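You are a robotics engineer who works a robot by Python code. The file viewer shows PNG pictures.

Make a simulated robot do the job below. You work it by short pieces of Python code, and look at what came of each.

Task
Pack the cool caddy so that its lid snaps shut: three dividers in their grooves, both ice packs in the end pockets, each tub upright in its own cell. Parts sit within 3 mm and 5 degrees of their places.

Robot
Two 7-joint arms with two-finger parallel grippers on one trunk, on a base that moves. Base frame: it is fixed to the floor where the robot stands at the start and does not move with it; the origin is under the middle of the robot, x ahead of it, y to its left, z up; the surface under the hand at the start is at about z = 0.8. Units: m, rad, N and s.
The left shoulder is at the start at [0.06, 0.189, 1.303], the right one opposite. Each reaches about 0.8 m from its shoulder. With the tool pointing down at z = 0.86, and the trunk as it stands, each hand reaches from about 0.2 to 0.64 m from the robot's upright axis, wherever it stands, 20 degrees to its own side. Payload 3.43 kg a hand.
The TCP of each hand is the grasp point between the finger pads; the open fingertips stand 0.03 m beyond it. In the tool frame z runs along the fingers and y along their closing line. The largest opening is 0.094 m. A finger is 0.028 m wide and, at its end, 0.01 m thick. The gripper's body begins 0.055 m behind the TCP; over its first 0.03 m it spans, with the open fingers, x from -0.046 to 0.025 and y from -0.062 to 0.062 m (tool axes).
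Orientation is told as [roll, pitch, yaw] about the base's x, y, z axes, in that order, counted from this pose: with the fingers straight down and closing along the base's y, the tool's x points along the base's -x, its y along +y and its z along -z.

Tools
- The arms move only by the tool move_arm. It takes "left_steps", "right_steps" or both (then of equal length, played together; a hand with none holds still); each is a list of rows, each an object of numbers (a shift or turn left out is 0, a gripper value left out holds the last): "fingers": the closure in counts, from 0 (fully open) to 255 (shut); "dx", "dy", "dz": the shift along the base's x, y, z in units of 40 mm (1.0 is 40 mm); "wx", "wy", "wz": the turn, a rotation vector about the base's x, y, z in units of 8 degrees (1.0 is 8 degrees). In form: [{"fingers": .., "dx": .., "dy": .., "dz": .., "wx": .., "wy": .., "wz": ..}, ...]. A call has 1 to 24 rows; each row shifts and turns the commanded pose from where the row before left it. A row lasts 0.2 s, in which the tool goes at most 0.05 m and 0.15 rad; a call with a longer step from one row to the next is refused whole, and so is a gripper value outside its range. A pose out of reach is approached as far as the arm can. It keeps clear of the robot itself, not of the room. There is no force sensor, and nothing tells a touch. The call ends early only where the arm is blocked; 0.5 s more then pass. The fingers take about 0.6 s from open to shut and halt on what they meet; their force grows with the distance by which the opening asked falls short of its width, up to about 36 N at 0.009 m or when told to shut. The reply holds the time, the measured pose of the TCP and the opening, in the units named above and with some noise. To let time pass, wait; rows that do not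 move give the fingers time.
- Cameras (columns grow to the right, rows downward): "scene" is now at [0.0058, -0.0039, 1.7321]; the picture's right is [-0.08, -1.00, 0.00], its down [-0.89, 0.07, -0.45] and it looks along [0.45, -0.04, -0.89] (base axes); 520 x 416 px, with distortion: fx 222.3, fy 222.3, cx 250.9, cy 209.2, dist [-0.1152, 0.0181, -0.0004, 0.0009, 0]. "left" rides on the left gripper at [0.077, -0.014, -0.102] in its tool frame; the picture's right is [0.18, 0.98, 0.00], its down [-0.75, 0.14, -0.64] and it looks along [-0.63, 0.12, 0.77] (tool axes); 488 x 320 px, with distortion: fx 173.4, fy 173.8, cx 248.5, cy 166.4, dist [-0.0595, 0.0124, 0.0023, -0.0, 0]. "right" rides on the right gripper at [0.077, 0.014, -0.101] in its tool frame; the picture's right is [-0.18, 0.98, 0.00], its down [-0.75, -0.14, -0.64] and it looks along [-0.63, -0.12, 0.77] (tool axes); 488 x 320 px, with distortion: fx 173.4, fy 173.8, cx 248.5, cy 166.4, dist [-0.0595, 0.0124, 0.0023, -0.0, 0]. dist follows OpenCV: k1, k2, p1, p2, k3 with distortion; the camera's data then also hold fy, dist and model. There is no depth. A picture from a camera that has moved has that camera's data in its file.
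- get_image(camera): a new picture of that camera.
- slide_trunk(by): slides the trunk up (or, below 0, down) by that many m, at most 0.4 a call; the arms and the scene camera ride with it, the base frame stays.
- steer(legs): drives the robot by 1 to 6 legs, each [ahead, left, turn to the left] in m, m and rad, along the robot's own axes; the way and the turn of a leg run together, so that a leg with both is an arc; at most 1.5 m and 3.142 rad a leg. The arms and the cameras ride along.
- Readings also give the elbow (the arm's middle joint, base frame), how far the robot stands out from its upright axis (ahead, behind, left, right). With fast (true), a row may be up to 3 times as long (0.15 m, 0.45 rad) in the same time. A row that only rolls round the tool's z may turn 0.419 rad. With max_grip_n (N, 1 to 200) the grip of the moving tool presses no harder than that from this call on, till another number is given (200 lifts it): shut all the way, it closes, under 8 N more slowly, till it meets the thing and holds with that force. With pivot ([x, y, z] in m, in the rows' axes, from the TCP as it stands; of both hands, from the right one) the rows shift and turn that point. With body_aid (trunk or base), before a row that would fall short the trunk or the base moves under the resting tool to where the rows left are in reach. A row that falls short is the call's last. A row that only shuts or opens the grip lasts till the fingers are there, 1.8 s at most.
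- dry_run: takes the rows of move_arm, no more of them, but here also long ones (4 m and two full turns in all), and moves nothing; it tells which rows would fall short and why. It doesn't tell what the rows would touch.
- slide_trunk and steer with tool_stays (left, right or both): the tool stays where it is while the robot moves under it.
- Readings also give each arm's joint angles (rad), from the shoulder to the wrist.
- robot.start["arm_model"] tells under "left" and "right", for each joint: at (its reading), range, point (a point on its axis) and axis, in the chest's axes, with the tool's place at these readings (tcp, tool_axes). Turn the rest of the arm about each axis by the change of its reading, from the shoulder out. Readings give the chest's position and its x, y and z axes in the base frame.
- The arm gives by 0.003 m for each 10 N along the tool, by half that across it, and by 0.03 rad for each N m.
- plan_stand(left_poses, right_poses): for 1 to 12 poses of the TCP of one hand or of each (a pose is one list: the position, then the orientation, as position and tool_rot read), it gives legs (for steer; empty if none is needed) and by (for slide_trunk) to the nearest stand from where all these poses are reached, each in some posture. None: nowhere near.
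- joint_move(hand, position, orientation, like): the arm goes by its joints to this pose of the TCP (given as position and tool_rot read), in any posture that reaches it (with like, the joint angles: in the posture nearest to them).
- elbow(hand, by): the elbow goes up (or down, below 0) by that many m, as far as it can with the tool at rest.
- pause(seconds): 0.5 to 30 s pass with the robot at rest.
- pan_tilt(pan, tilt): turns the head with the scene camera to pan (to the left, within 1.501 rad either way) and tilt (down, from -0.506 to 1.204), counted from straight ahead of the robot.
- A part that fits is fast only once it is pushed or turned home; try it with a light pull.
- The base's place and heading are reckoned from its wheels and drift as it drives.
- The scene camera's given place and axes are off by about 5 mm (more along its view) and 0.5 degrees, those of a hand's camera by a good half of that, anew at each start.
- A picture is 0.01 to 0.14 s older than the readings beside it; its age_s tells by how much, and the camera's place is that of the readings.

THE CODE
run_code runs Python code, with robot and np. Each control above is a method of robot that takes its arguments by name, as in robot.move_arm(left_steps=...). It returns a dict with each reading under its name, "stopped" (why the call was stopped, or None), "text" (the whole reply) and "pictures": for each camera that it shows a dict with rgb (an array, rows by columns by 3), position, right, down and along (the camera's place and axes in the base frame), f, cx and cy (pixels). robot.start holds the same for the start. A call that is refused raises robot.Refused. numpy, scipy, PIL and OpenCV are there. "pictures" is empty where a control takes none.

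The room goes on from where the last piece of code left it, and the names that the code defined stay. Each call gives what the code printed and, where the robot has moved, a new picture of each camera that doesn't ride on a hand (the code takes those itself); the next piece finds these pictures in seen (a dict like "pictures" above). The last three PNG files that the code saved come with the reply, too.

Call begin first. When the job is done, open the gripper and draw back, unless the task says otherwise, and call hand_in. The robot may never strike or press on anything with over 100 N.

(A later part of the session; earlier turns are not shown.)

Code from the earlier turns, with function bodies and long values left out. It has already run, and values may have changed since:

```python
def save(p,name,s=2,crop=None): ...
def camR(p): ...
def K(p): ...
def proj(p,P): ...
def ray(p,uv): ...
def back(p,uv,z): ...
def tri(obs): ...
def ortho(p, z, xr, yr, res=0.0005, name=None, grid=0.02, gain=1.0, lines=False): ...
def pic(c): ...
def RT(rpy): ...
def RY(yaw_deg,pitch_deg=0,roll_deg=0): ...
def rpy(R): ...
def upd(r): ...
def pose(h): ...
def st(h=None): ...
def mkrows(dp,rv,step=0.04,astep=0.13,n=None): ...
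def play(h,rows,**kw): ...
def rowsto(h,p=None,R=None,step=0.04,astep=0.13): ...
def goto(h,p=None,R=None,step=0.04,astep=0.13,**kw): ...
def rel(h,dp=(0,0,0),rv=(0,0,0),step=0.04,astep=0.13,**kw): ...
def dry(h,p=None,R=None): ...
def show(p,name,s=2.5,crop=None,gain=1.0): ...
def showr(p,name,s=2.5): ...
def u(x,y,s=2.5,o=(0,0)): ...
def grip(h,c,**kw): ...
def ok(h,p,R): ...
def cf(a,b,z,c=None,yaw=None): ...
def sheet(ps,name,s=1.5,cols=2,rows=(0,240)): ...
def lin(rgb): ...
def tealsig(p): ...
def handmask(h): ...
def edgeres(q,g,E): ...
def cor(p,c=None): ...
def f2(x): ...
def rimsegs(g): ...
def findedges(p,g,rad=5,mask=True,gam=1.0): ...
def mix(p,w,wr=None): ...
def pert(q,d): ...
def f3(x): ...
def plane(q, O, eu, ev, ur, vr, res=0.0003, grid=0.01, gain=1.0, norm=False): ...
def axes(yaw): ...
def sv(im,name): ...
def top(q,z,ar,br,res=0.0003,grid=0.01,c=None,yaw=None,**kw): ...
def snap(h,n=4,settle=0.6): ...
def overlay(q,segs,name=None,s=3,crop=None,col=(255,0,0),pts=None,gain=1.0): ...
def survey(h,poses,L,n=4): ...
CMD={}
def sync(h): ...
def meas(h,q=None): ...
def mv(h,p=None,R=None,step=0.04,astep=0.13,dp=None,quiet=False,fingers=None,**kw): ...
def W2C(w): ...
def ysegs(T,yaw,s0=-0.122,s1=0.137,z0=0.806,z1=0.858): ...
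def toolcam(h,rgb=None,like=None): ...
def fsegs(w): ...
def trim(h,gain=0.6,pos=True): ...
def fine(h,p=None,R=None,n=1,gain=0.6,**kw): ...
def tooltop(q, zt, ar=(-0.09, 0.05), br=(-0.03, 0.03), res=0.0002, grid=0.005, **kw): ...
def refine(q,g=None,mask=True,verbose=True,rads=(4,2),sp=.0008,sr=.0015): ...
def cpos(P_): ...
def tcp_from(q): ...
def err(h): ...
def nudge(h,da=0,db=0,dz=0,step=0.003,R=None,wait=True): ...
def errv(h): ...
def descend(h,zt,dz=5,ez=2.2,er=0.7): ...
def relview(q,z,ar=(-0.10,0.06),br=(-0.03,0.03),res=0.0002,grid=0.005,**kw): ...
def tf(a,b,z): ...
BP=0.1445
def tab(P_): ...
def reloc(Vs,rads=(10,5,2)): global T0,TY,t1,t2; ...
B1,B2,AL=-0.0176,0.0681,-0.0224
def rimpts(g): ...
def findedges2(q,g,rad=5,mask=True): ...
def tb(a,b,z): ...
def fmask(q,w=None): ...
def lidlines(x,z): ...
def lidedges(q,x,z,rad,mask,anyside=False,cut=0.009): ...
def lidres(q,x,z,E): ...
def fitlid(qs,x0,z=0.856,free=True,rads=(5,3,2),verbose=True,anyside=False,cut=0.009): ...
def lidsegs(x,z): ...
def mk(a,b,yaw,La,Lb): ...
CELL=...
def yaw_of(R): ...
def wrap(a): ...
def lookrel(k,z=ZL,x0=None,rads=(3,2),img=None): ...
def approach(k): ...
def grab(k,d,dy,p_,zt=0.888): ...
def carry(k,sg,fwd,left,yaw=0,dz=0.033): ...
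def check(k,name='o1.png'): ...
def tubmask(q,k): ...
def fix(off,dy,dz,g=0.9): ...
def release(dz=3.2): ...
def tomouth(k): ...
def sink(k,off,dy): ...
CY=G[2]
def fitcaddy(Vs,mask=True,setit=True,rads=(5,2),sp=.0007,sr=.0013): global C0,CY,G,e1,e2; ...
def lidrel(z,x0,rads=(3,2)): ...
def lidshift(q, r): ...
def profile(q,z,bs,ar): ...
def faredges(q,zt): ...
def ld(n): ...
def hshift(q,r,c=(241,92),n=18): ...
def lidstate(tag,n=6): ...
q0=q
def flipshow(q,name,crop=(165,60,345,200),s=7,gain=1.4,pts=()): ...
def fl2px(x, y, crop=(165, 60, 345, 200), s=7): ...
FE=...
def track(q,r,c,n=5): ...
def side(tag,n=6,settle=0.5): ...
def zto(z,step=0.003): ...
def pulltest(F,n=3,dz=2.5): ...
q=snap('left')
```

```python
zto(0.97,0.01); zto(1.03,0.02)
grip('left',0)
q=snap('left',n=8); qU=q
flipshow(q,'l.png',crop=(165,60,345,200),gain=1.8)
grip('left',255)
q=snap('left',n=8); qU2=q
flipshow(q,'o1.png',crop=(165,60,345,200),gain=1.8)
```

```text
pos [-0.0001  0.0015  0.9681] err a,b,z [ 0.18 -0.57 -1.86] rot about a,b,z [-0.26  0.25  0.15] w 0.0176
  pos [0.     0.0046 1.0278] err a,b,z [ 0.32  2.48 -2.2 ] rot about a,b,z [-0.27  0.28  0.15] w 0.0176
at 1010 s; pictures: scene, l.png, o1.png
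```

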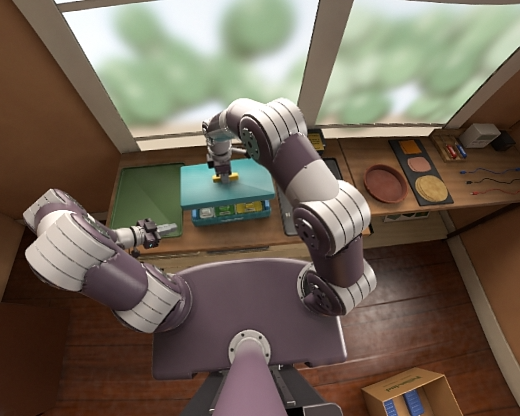

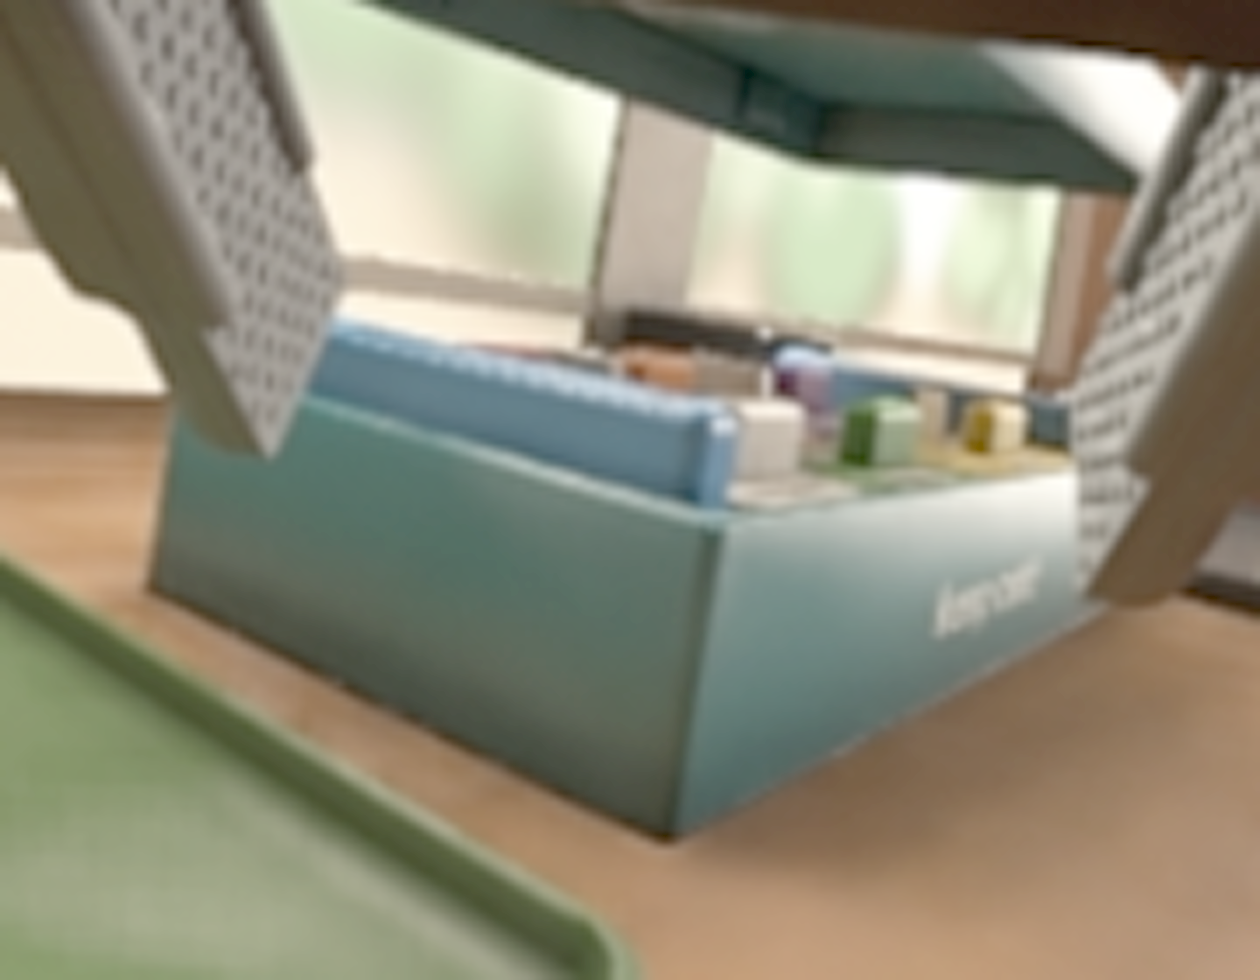

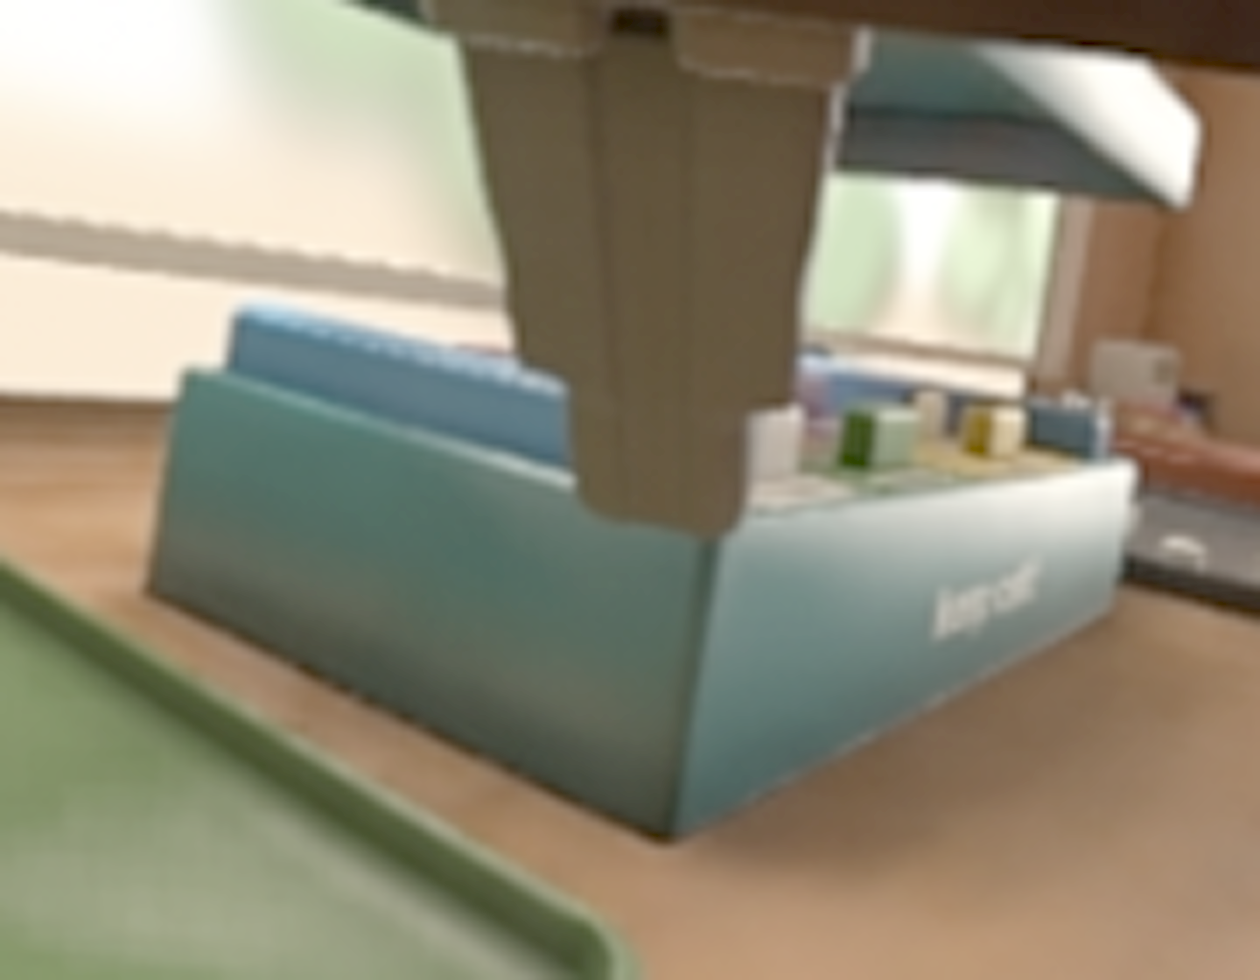

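```python
grip('left',0)
mv('left',dp=[0,0,-0.015],step=0.01)
zto(0.99,0.02)
q=snap('left',n=10); qV=q; print(cpos(q['position']))
pts=[cf(sa*0.0811,sb*0.160,z) for sa in(-1,1) for sb in (-1,1) for z in (0.80,0.860)]
for k,(a_,b_) in CELL.items(): pts.append(cf(a_,b_,0.880))
pts+=[cf(0.027,B1,0.880),cf(0.027,B2,0.880),cf(-0.0224,-0.0746,0.880)]+[cf(a_,s_*BP,0.880) for a_ in (-0.07,0,0.07) for s_ in(-1,1)]
flipshow(q,'l.png',crop=(175,95,315,195),s=10,gain=1.8,pts=pts)
flipshow(q,'o1.png',crop=(175,95,315,195),s=10,gain=1.8)
```

```text
left at [0.4389 0.2561 0.8831] err mm/deg [ 0.3  -3.83  1.51  1.79  1.39  0.27] w 0.0936
  pos [-0.0004  0.0019  0.9896] err a,b,z [-0.14 -0.24 -0.37] rot about a,b,z [-0.23  0.29  0.17] w 0.0176
[-0.1898  0.3448  0.8838]
at 1014 s; pictures: scene, l.png, o1.png
```

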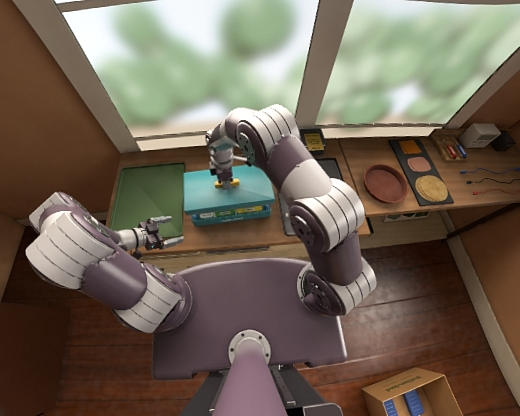

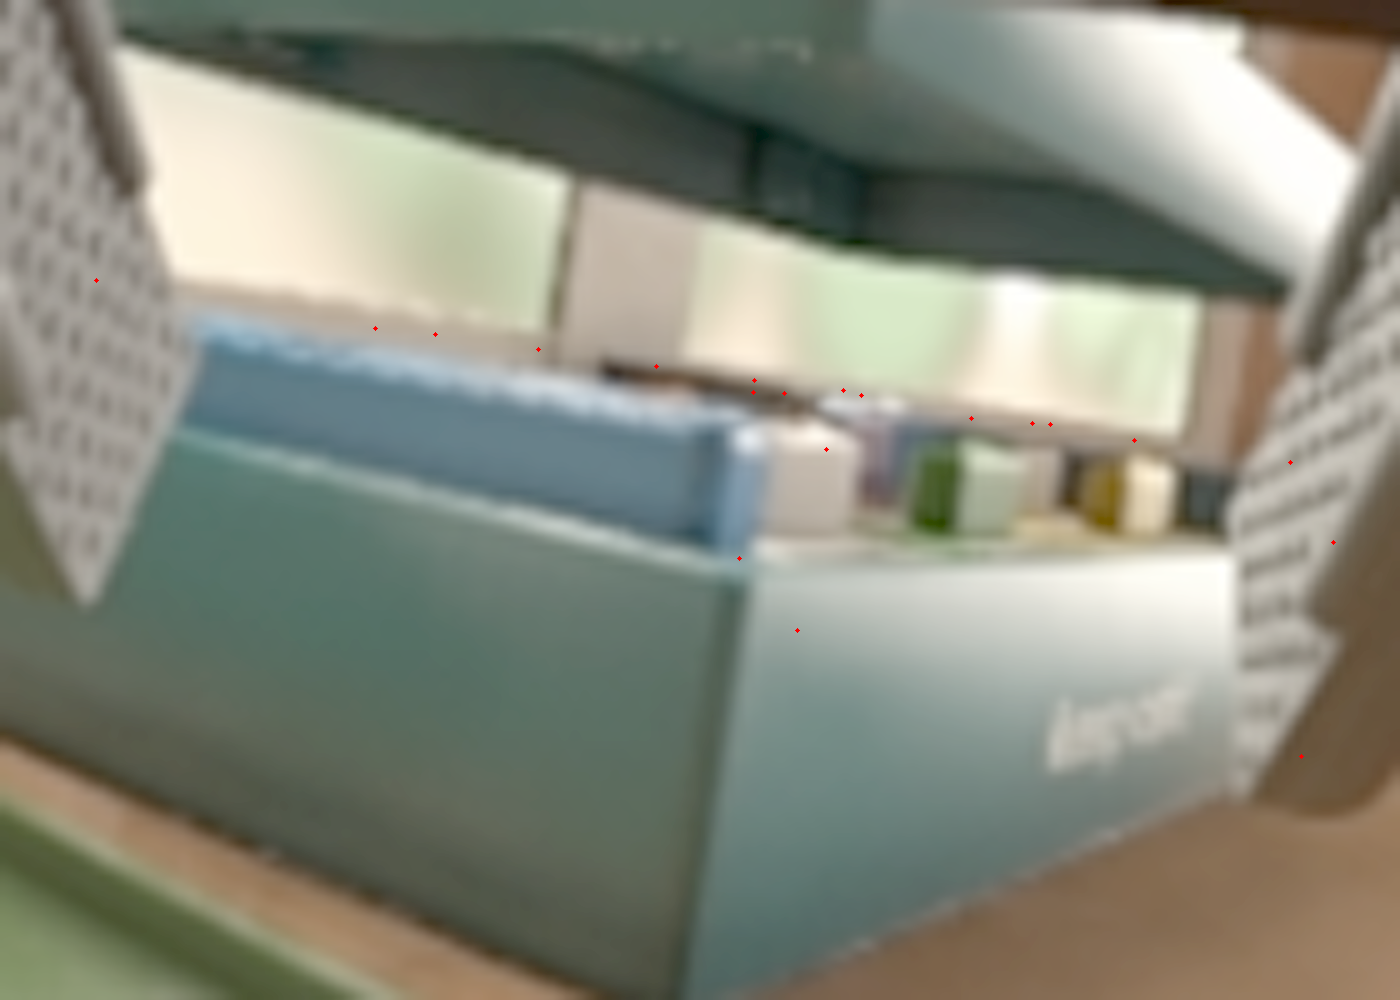

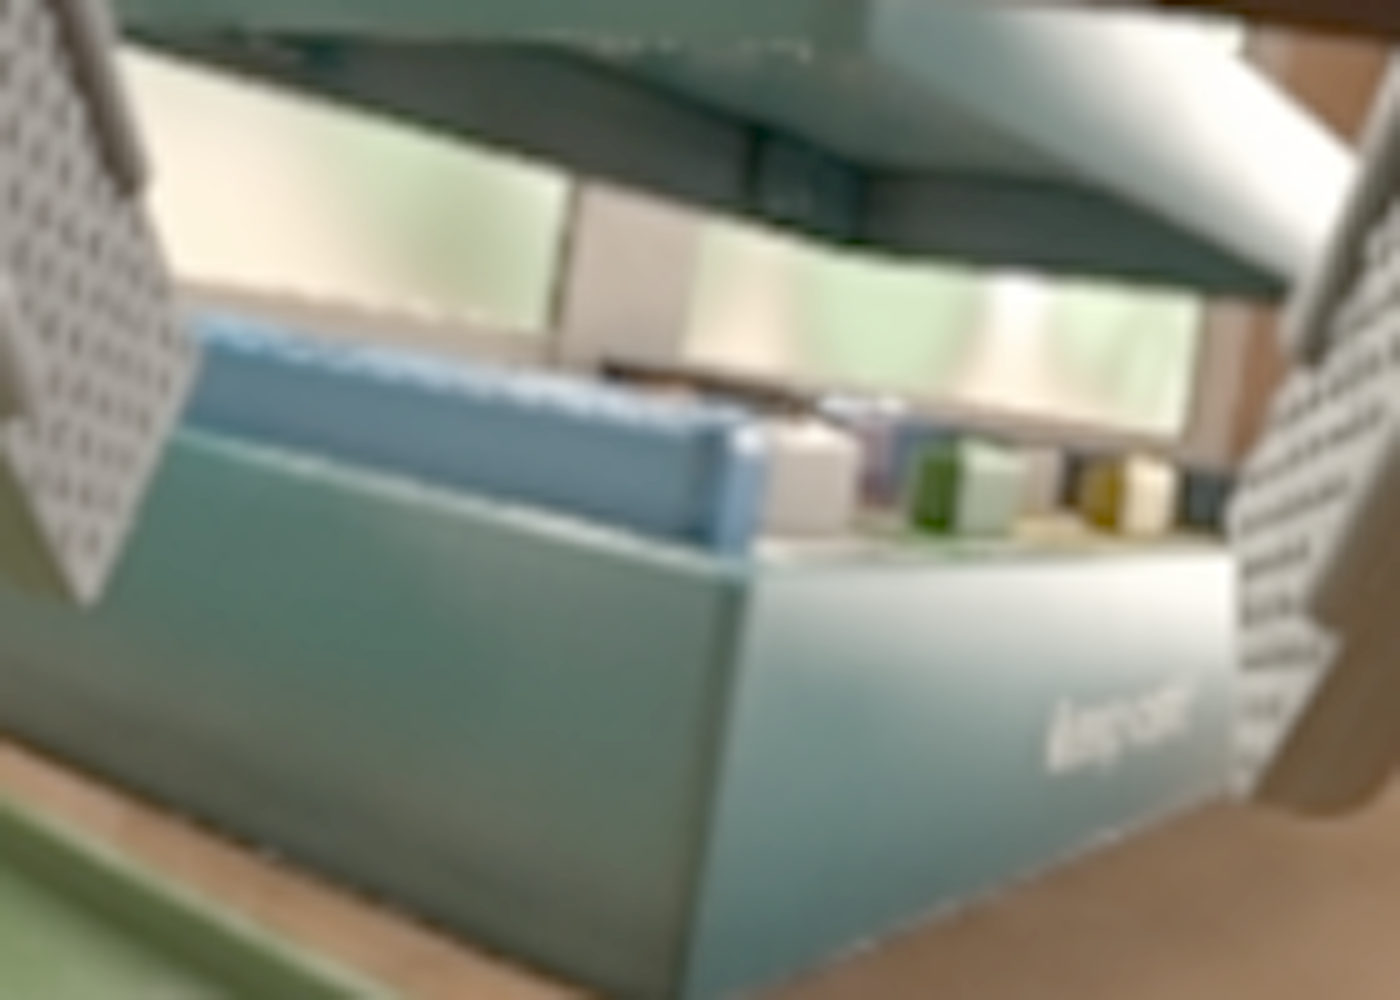

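```python
mv('left',dp=[0,0,0.015],step=0.01,fingers=W2C(0.040))
zto(0.95,0.015); zto(0.938,0.004)
print(cpos(CMD['right'][0]))
descend('right',0.914,3,ez=3.2,er=0.8)
q=snap('left',n=10); q0=q
pts=[cf(sa*0.0811,sb*0.160,0.80) for sa in(-1,1) for sb in (-1,1)]+[cf(sa*0.0859,sb*0.1646,z) for sa in(-1,1) for sb in (-1,1) for z in (0.8487,0.8847)]
flipshow(q,'l.png',pts=pts)
```

```text
left at [0.4377 0.2571 0.8962] err mm/deg [-0.9  -2.81 -0.35  1.85  1.57  0.27] w 0.0397
  pos [-0.0003  0.0033  0.949 ] err a,b,z [-0.01  1.17 -0.97] rot about a,b,z [-0.3   0.27  0.12] w 0.0176
  pos [0.0002 0.0032 0.9361] err a,b,z [ 0.5   1.11 -1.86] rot about a,b,z [-0.24  0.27  0.13] w 0.0176
[-0.0003  0.0021  0.938 ]
  pos [-0.0004  0.0029  0.9348] err a,b,z [-0.07  0.8  -0.23] rot about a,b,z [-0.29  0.29  0.18] w 0.0176
  pos [-0.0003  0.0034  0.9306] err a,b,z [-0.01  1.32 -1.38] rot about a,b,z [-0.24  0.28  0.15] w 0.0176
  pos [0.0005 0.0034 0.9274] err a,b,z [ 0.77  1.25 -1.58] rot about a,b,z [-0.26  0.25  0.15] w 0.0176
  pos [0.0006 0.0015 0.9253] err a,b,z [ 0.88 -0.6  -0.7 ] rot about a,b,z [-0.26  0.24  0.2 ] w 0.0176
  pos [-0.0001  0.0025  0.9226] err a,b,z [ 0.18  0.37 -0.45] rot about a,b,z [-0.28  0.27  0.16] w 0.0176
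  pos [0.0003 0.0018 0.9202] err a,b,z [ 0.63 -0.31  0.19] rot about a,b,z [-0.13  0.32  0.04] w 0.0176
  pos [0.0007 0.0024 0.9178] err a,b,z [0.97 0.34 0.85] rot about a,b,z [-0.31  0.07  0.05] w 0.0176
  pos [0.0007 0.0021 0.9184] err a,b,z [1.01 0.   4.41] rot about a,b,z [-0.22  0.02  0.09] w 0.0176
contact
at 1028 s; pictures: scene, l.png
```

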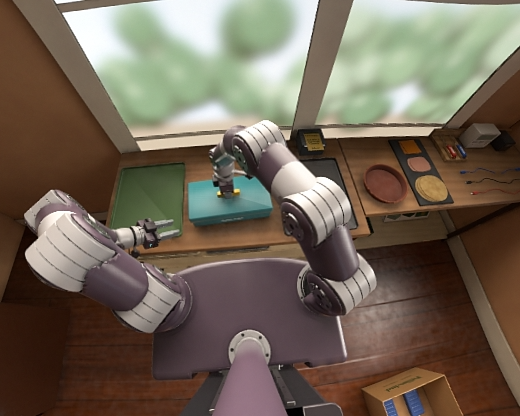

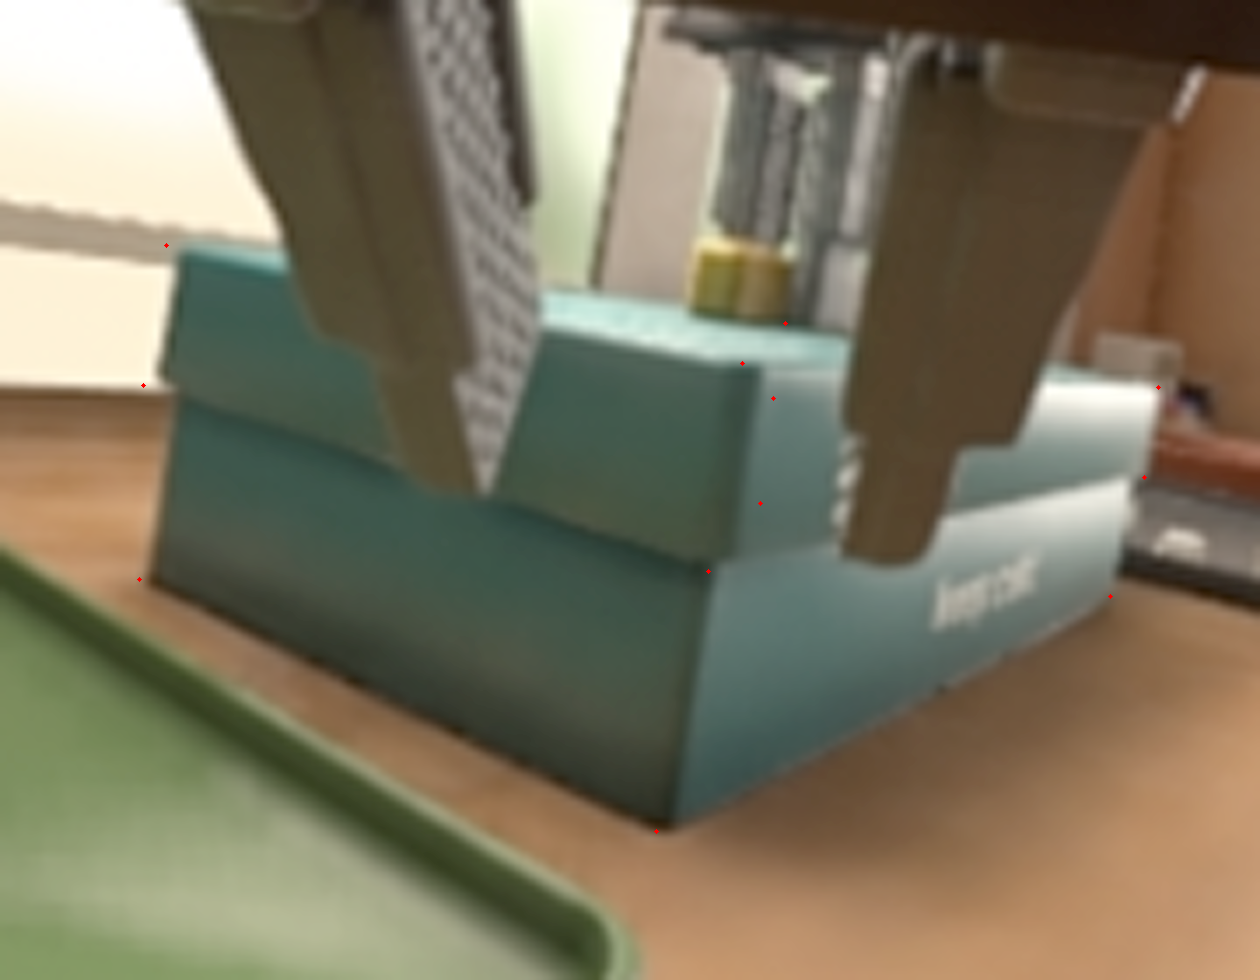

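```python
FE={'FL':(fl2px(190,300),cf(0.0859,0.1646,0.87)),'NL':(fl2px(742,375),cf(-0.0859,0.1646,0.8847)),'NR':(fl2px(1138,395),cf(-0.0859,-0.1646,0.8847)),
    'fFL':(fl2px(168,580),cf(0.081,0.16,0.8)),'fNL':(fl2px(668,815),cf(-0.081,0.16,0.8)),'fNR':(fl2px(988,595),cf(-0.081,0.0,0.83))}
FE['FL']=(fl2px(240,255),cf(0.06,0.1646,0.8847))
side('15N')
for i in range(3):
    mv('right',dp=[0,0,-0.003],step=0.001,quiet=True); side('press')
zto(0.9165); side('eased')
print(pulltest(7,n=4))
```

```text
15N        FL up +0.05 side -0.04 | NL up -0.02 side +0.14 | NR up -0.09 side -0.28 | foot [0.15 0.02] | TCPz 0.9184 ez +4.41
press      FL up +0.05 side +0.66 | NL up -0.20 side -0.14 | NR up -0.32 side -0.69 | foot [ 0.48 -0.31] | TCPz 0.9183 ez +7.34
press      FL up +0.05 side +0.93 | NL up -0.26 side -0.15 | NR up +0.35 side +0.81 | foot [ 0.78 -0.34] | TCPz 0.9185 ez +10.53
press      FL up +0.18 side +1.42 | NL up -0.33 side -0.40 | NR up -0.13 side -0.23 | foot [ 1.2  -0.52] | TCPz 0.9176 ez +12.57
  pos [0.0006 0.002  0.918 ] err a,b,z [ 0.95 -0.13  1.48] rot about a,b,z [-0.16  0.06  0.14] w 0.0176
eased      FL up +0.22 side +0.15 | NL up -0.01 side -0.14 | NR up -0.18 side -0.72 | foot [-0.07 -0.48] | TCPz 0.9180 ez +1.49
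  pos [0.0003 0.0024 0.9185] err a,b,z [ 0.56  0.28 -0.05] rot about a,b,z [-0.18  0.16  0.14] w 0.0297
grip7      FL up +0.24 side +0.12 | NL up -0.00 side -0.11 | NR up -0.05 side -0.52 | foot [-0.05 -0.27] | TCPz 0.9187 ez +0.19
pull       FL up +0.21 side -0.02 | NL up +0.01 side -0.11 | NR up -0.02 side -0.16 | foot [-0.23 -0.33] | TCPz 0.9187 ez -2.32
pull       FL up +0.34 side -0.17 | NL up +0.01 side -0.09 | NR up +0.12 side +0.07 | foot [-0.29 -0.29] | TCPz 0.9183 ez -5.24
pull       FL up +0.34 side -0.26 | NL up +0.05 side -0.01 | NR up +0.06 side -0.05 | foot [-0.24 -0.22] | TCPz 0.9223 ez -3.68
pull       FL up +0.38 side -0.41 | NL up +0.03 side -0.11 | NR up +0.06 side +0.04 | foot [-0.29 -0.2 ] | TCPz 0.9251 ez -3.44
False
at 1044 s; pictures: scene
```

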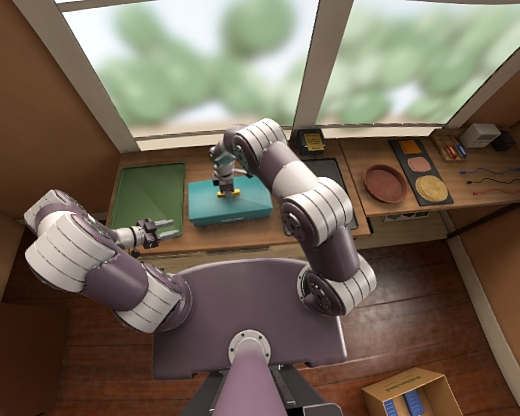

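```python
err('right')
grip('right',W2C(0.030),max_grip_n=200); side('free'); zto(0.9185)
play('right',[dict(fingers=255)],max_grip_n=8); upd(robot.pause(seconds=1.0)); play('right',[dict(fingers=255)],max_grip_n=200)
zto(0.9172); side('gripped')
nudge('right',da=2.6,step=0.001); side('a+')
nudge('right',da=-4.0,step=0.001); side('a-')
nudge('right',da=2.0,step=0.001); side('a0');
```

```text
pos [0.     0.0017 0.9251] err a,b,z [ 0.34 -0.43 -3.44] rot about a,b,z [-0.05  0.17  0.11] w 0.0179
free       FL up +0.19 side -0.10 | NL up -0.02 side -0.05 | NR up -0.04 side -0.39 | foot [-0.09 -0.15] | TCPz 0.9270 ez -1.46
  pos [-0.0004  0.0014  0.9168] err a,b,z [-0.14 -0.71 -1.72] rot about a,b,z [-0.1   0.19  0.13] w 0.0301
  pos [0.0004 0.0021 0.9168] err a,b,z [ 0.73  0.   -0.39] rot about a,b,z [0.01 0.02 0.08] w 0.0175
gripped    FL up +0.17 side -0.23 | NL up -0.13 side -0.06 | NR up -0.10 side -0.18 | foot [-0.19 -0.14] | TCPz 0.9168 ez -0.39
  pos [0.0003 0.0019 0.9164] err a,b,z [-1.97 -0.19 -0.75] rot about a,b,z [-0.    0.17  0.1 ] w 0.0175
a+         FL up +0.02 side +0.52 | NL up -0.15 side -0.12 | NR up -0.63 side -1.17 | foot [ 0.31 -0.21] | TCPz 0.9164 ez -0.76
  pos [0.0007 0.002  0.9163] err a,b,z [ 2.39 -0.11 -0.86] rot about a,b,z [ 0.01 -0.02  0.07] w 0.0175
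a-         FL up +0.17 side -0.20 | NL up -0.06 side +0.01 | NR up +0.04 side -0.21 | foot [-0.13 -0.17] | TCPz 0.9163 ez -0.90
  pos [0.0007 0.002  0.9163] err a,b,z [ 0.45 -0.11 -0.89] rot about a,b,z [0.1  0.03 0.15] w 0.0175
a0         FL up +0.15 side +0.12 | NL up -0.13 side -0.14 | NR up -0.30 side -0.74 | foot [ 0.03 -0.17] | TCPz 0.9163 ez -0.89
at 1057 s; pictures: scene
```

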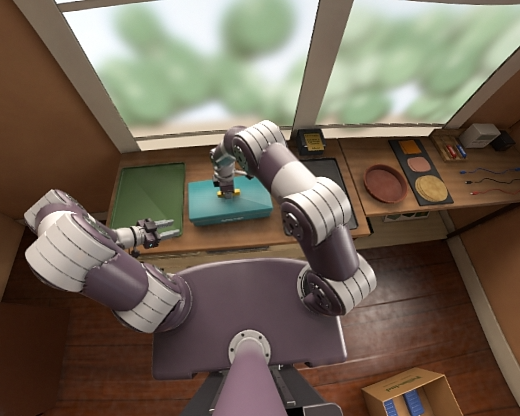

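```python
for i in range(5):
    mv('right',dp=[0,0,-0.003],step=0.001,quiet=True); side('press',n=3)
    e,w=errv('right')
    if e[2]>13.5: break
upd(robot.pause(seconds=1.0))
z=meas('right')[0][2]; zto(z-0.0015); side('eased')
grip('right',W2C(0.040)); side('free')
mv('right',dp=[0,0,0.04],step=0.01); q=side('clear')
flipshow(q,'l.png',pts=pts)
```

```text
press      FL up +0.06 side +0.14 | NL up -0.13 side -0.08 | NR up -0.31 side -0.81 | foot [ 0.16 -0.15] | TCPz 0.9163 ez +2.10
press      FL up -0.00 side +0.73 | NL up -0.32 side -0.21 | NR up +0.07 side +0.11 | foot [ 0.52 -0.21] | TCPz 0.9162 ez +5.04
press      FL up -0.27 side +1.14 | NL up -0.44 side -0.13 | NR up -0.38 side +0.08 | foot [ 1.17 -0.24] | TCPz 0.9161 ez +7.94
press      FL up -0.09 side +1.63 | NL up -0.66 side -0.38 | NR up -0.69 side -0.02 | foot [ 1.66 -0.36] | TCPz 0.9160 ez +10.82
press      FL up -0.05 side +2.54 | NL up -0.53 side -0.32 | NR up +0.64 side +1.82 | foot [ 2.06 -0.57] | TCPz 0.9155 ez +13.33
  pos [-0.0002  0.0027  0.9155] err a,b,z [-0.46  0.59  1.58] rot about a,b,z [-0.03 -0.04  0.09] w 0.0175
eased      FL up +0.24 side +0.53 | NL up -0.18 side -0.25 | NR up -0.49 side -1.19 | foot [ 0.27 -0.47] | TCPz 0.9155 ez +1.59
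free       FL up +0.05 side +0.26 | NL up -0.11 side -0.17 | NR up -0.56 side -1.01 | foot [ 0.16 -0.33] | TCPz 0.9158 ez +1.81
right at [0.5086 0.0011 0.9514] err mm/deg [-2.18 -0.08 -2.52 -0.01 -0.04  0.14] w 0.0405
clear      FL up +0.20 side +0.11 | NL up -0.10 side -0.13 | NR up -0.23 side -0.86 | foot [ 0.04 -0.24] | TCPz 0.9512 ez -2.73
at 1070 s; pictures: scene, l.png
```

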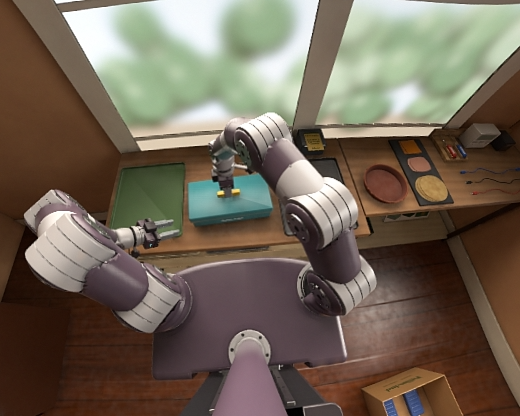

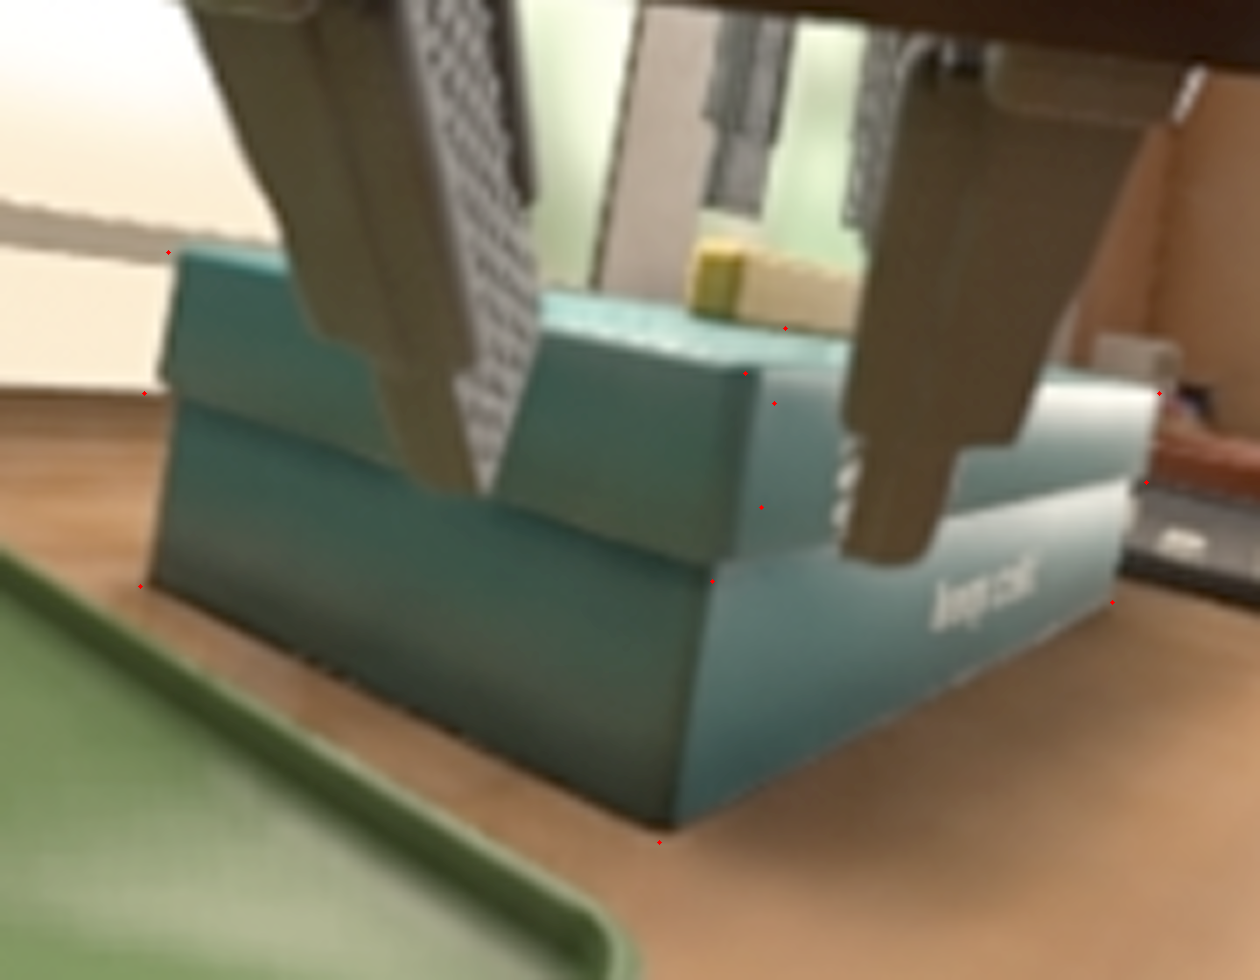

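```python
mv('right',cf(0,0,1.06),step=0.03,fingers=0)
mv('left',dp=[0,0,0.13],step=0.03)
mv('left',cf(-0.08,0.27,1.06),RY(CY-63),fingers=0,astep=0.1)
print(ok('right',cf(-0.05,-0.24,1.08),RY(CY+70)))
mv('right',cf(-0.05,-0.24,1.08),RY(CY+70))
upd(robot.pause(seconds=2))
ql=snap('left'); qr=snap('right',settle=0); qs=snap('scene',settle=0)
sheet([ql,qr],'o1.png',s=1.6,cols=2,rows=(0,260)); show(qs,'s.png',s=3.5,crop=(90,110,510,300))
st()
```

```text
right at [ 0.5075 -0.0006  1.0579] err mm/deg [-2.5   0.24 -2.13 -0.03 -0.15  0.11] w 0.0941
left at [0.4376 0.2573 1.0283] err mm/deg [-1.03 -2.64  1.77  1.86  1.56  0.34] w 0.0397
left at [0.4816 0.2769 1.0617] err mm/deg [-1.04 -2.54  1.73  0.05  0.19 -0.04] w 0.0938
(True, 'every row is in reach')
right at [ 0.4167 -0.2242  1.0769] err mm/deg [ 1.15  2.9  -3.12 -0.   -0.03 -0.08] w 0.0941
left [0.4806 0.2752 1.063 ] [ -0.17   0.11 -73.91] w 0.0938 q [0.34, 0.353, 0.312, 2.026, 0.0, 0.452, -1.379]
right [ 0.4159 -0.2237  1.0775] [ 0.    0.   59.01] w 0.0941 q [0.038, 0.14, 0.794, 1.511, 0.002, 0.695, -1.321]
base [0.047, 0.0781, -0.25] chest [0.0483, 0.0786, 1.244] t 1080.2 stopped None
at 1080 s; pictures: scene, o1.png, s.png
```

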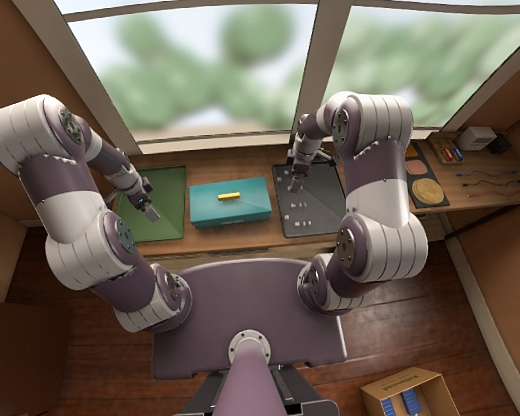

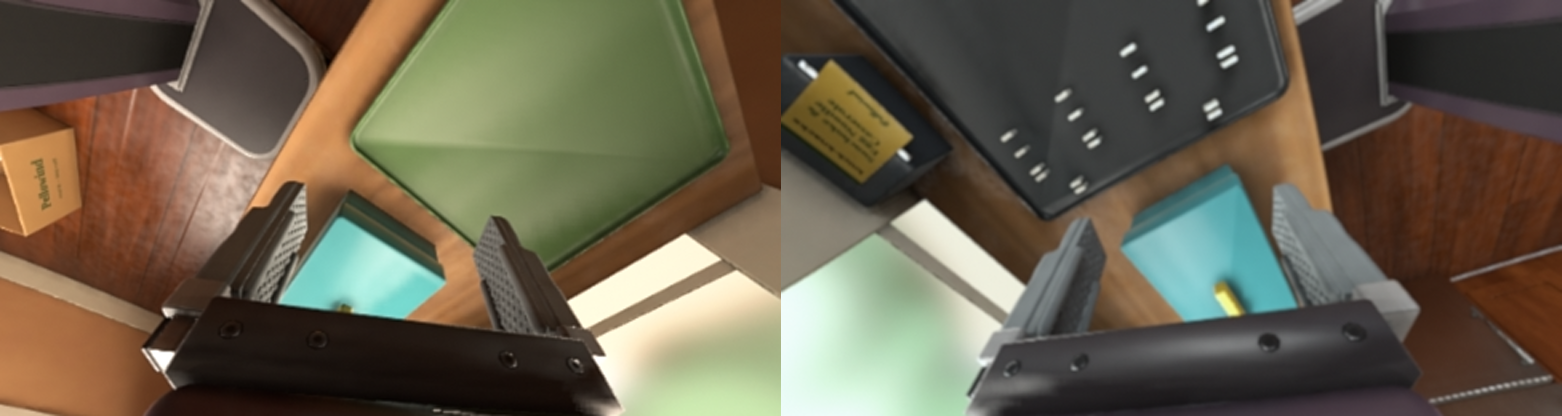

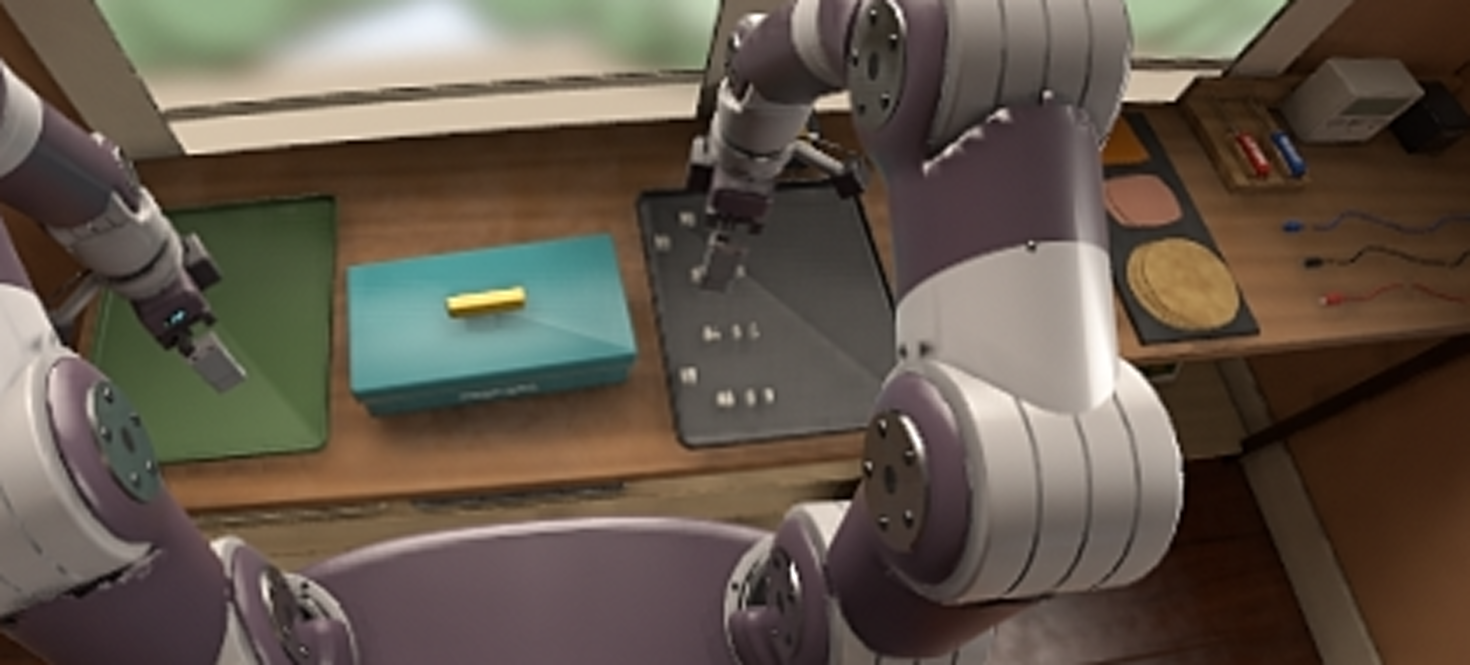

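Request:
hand_in()

```text
Handed in.
```

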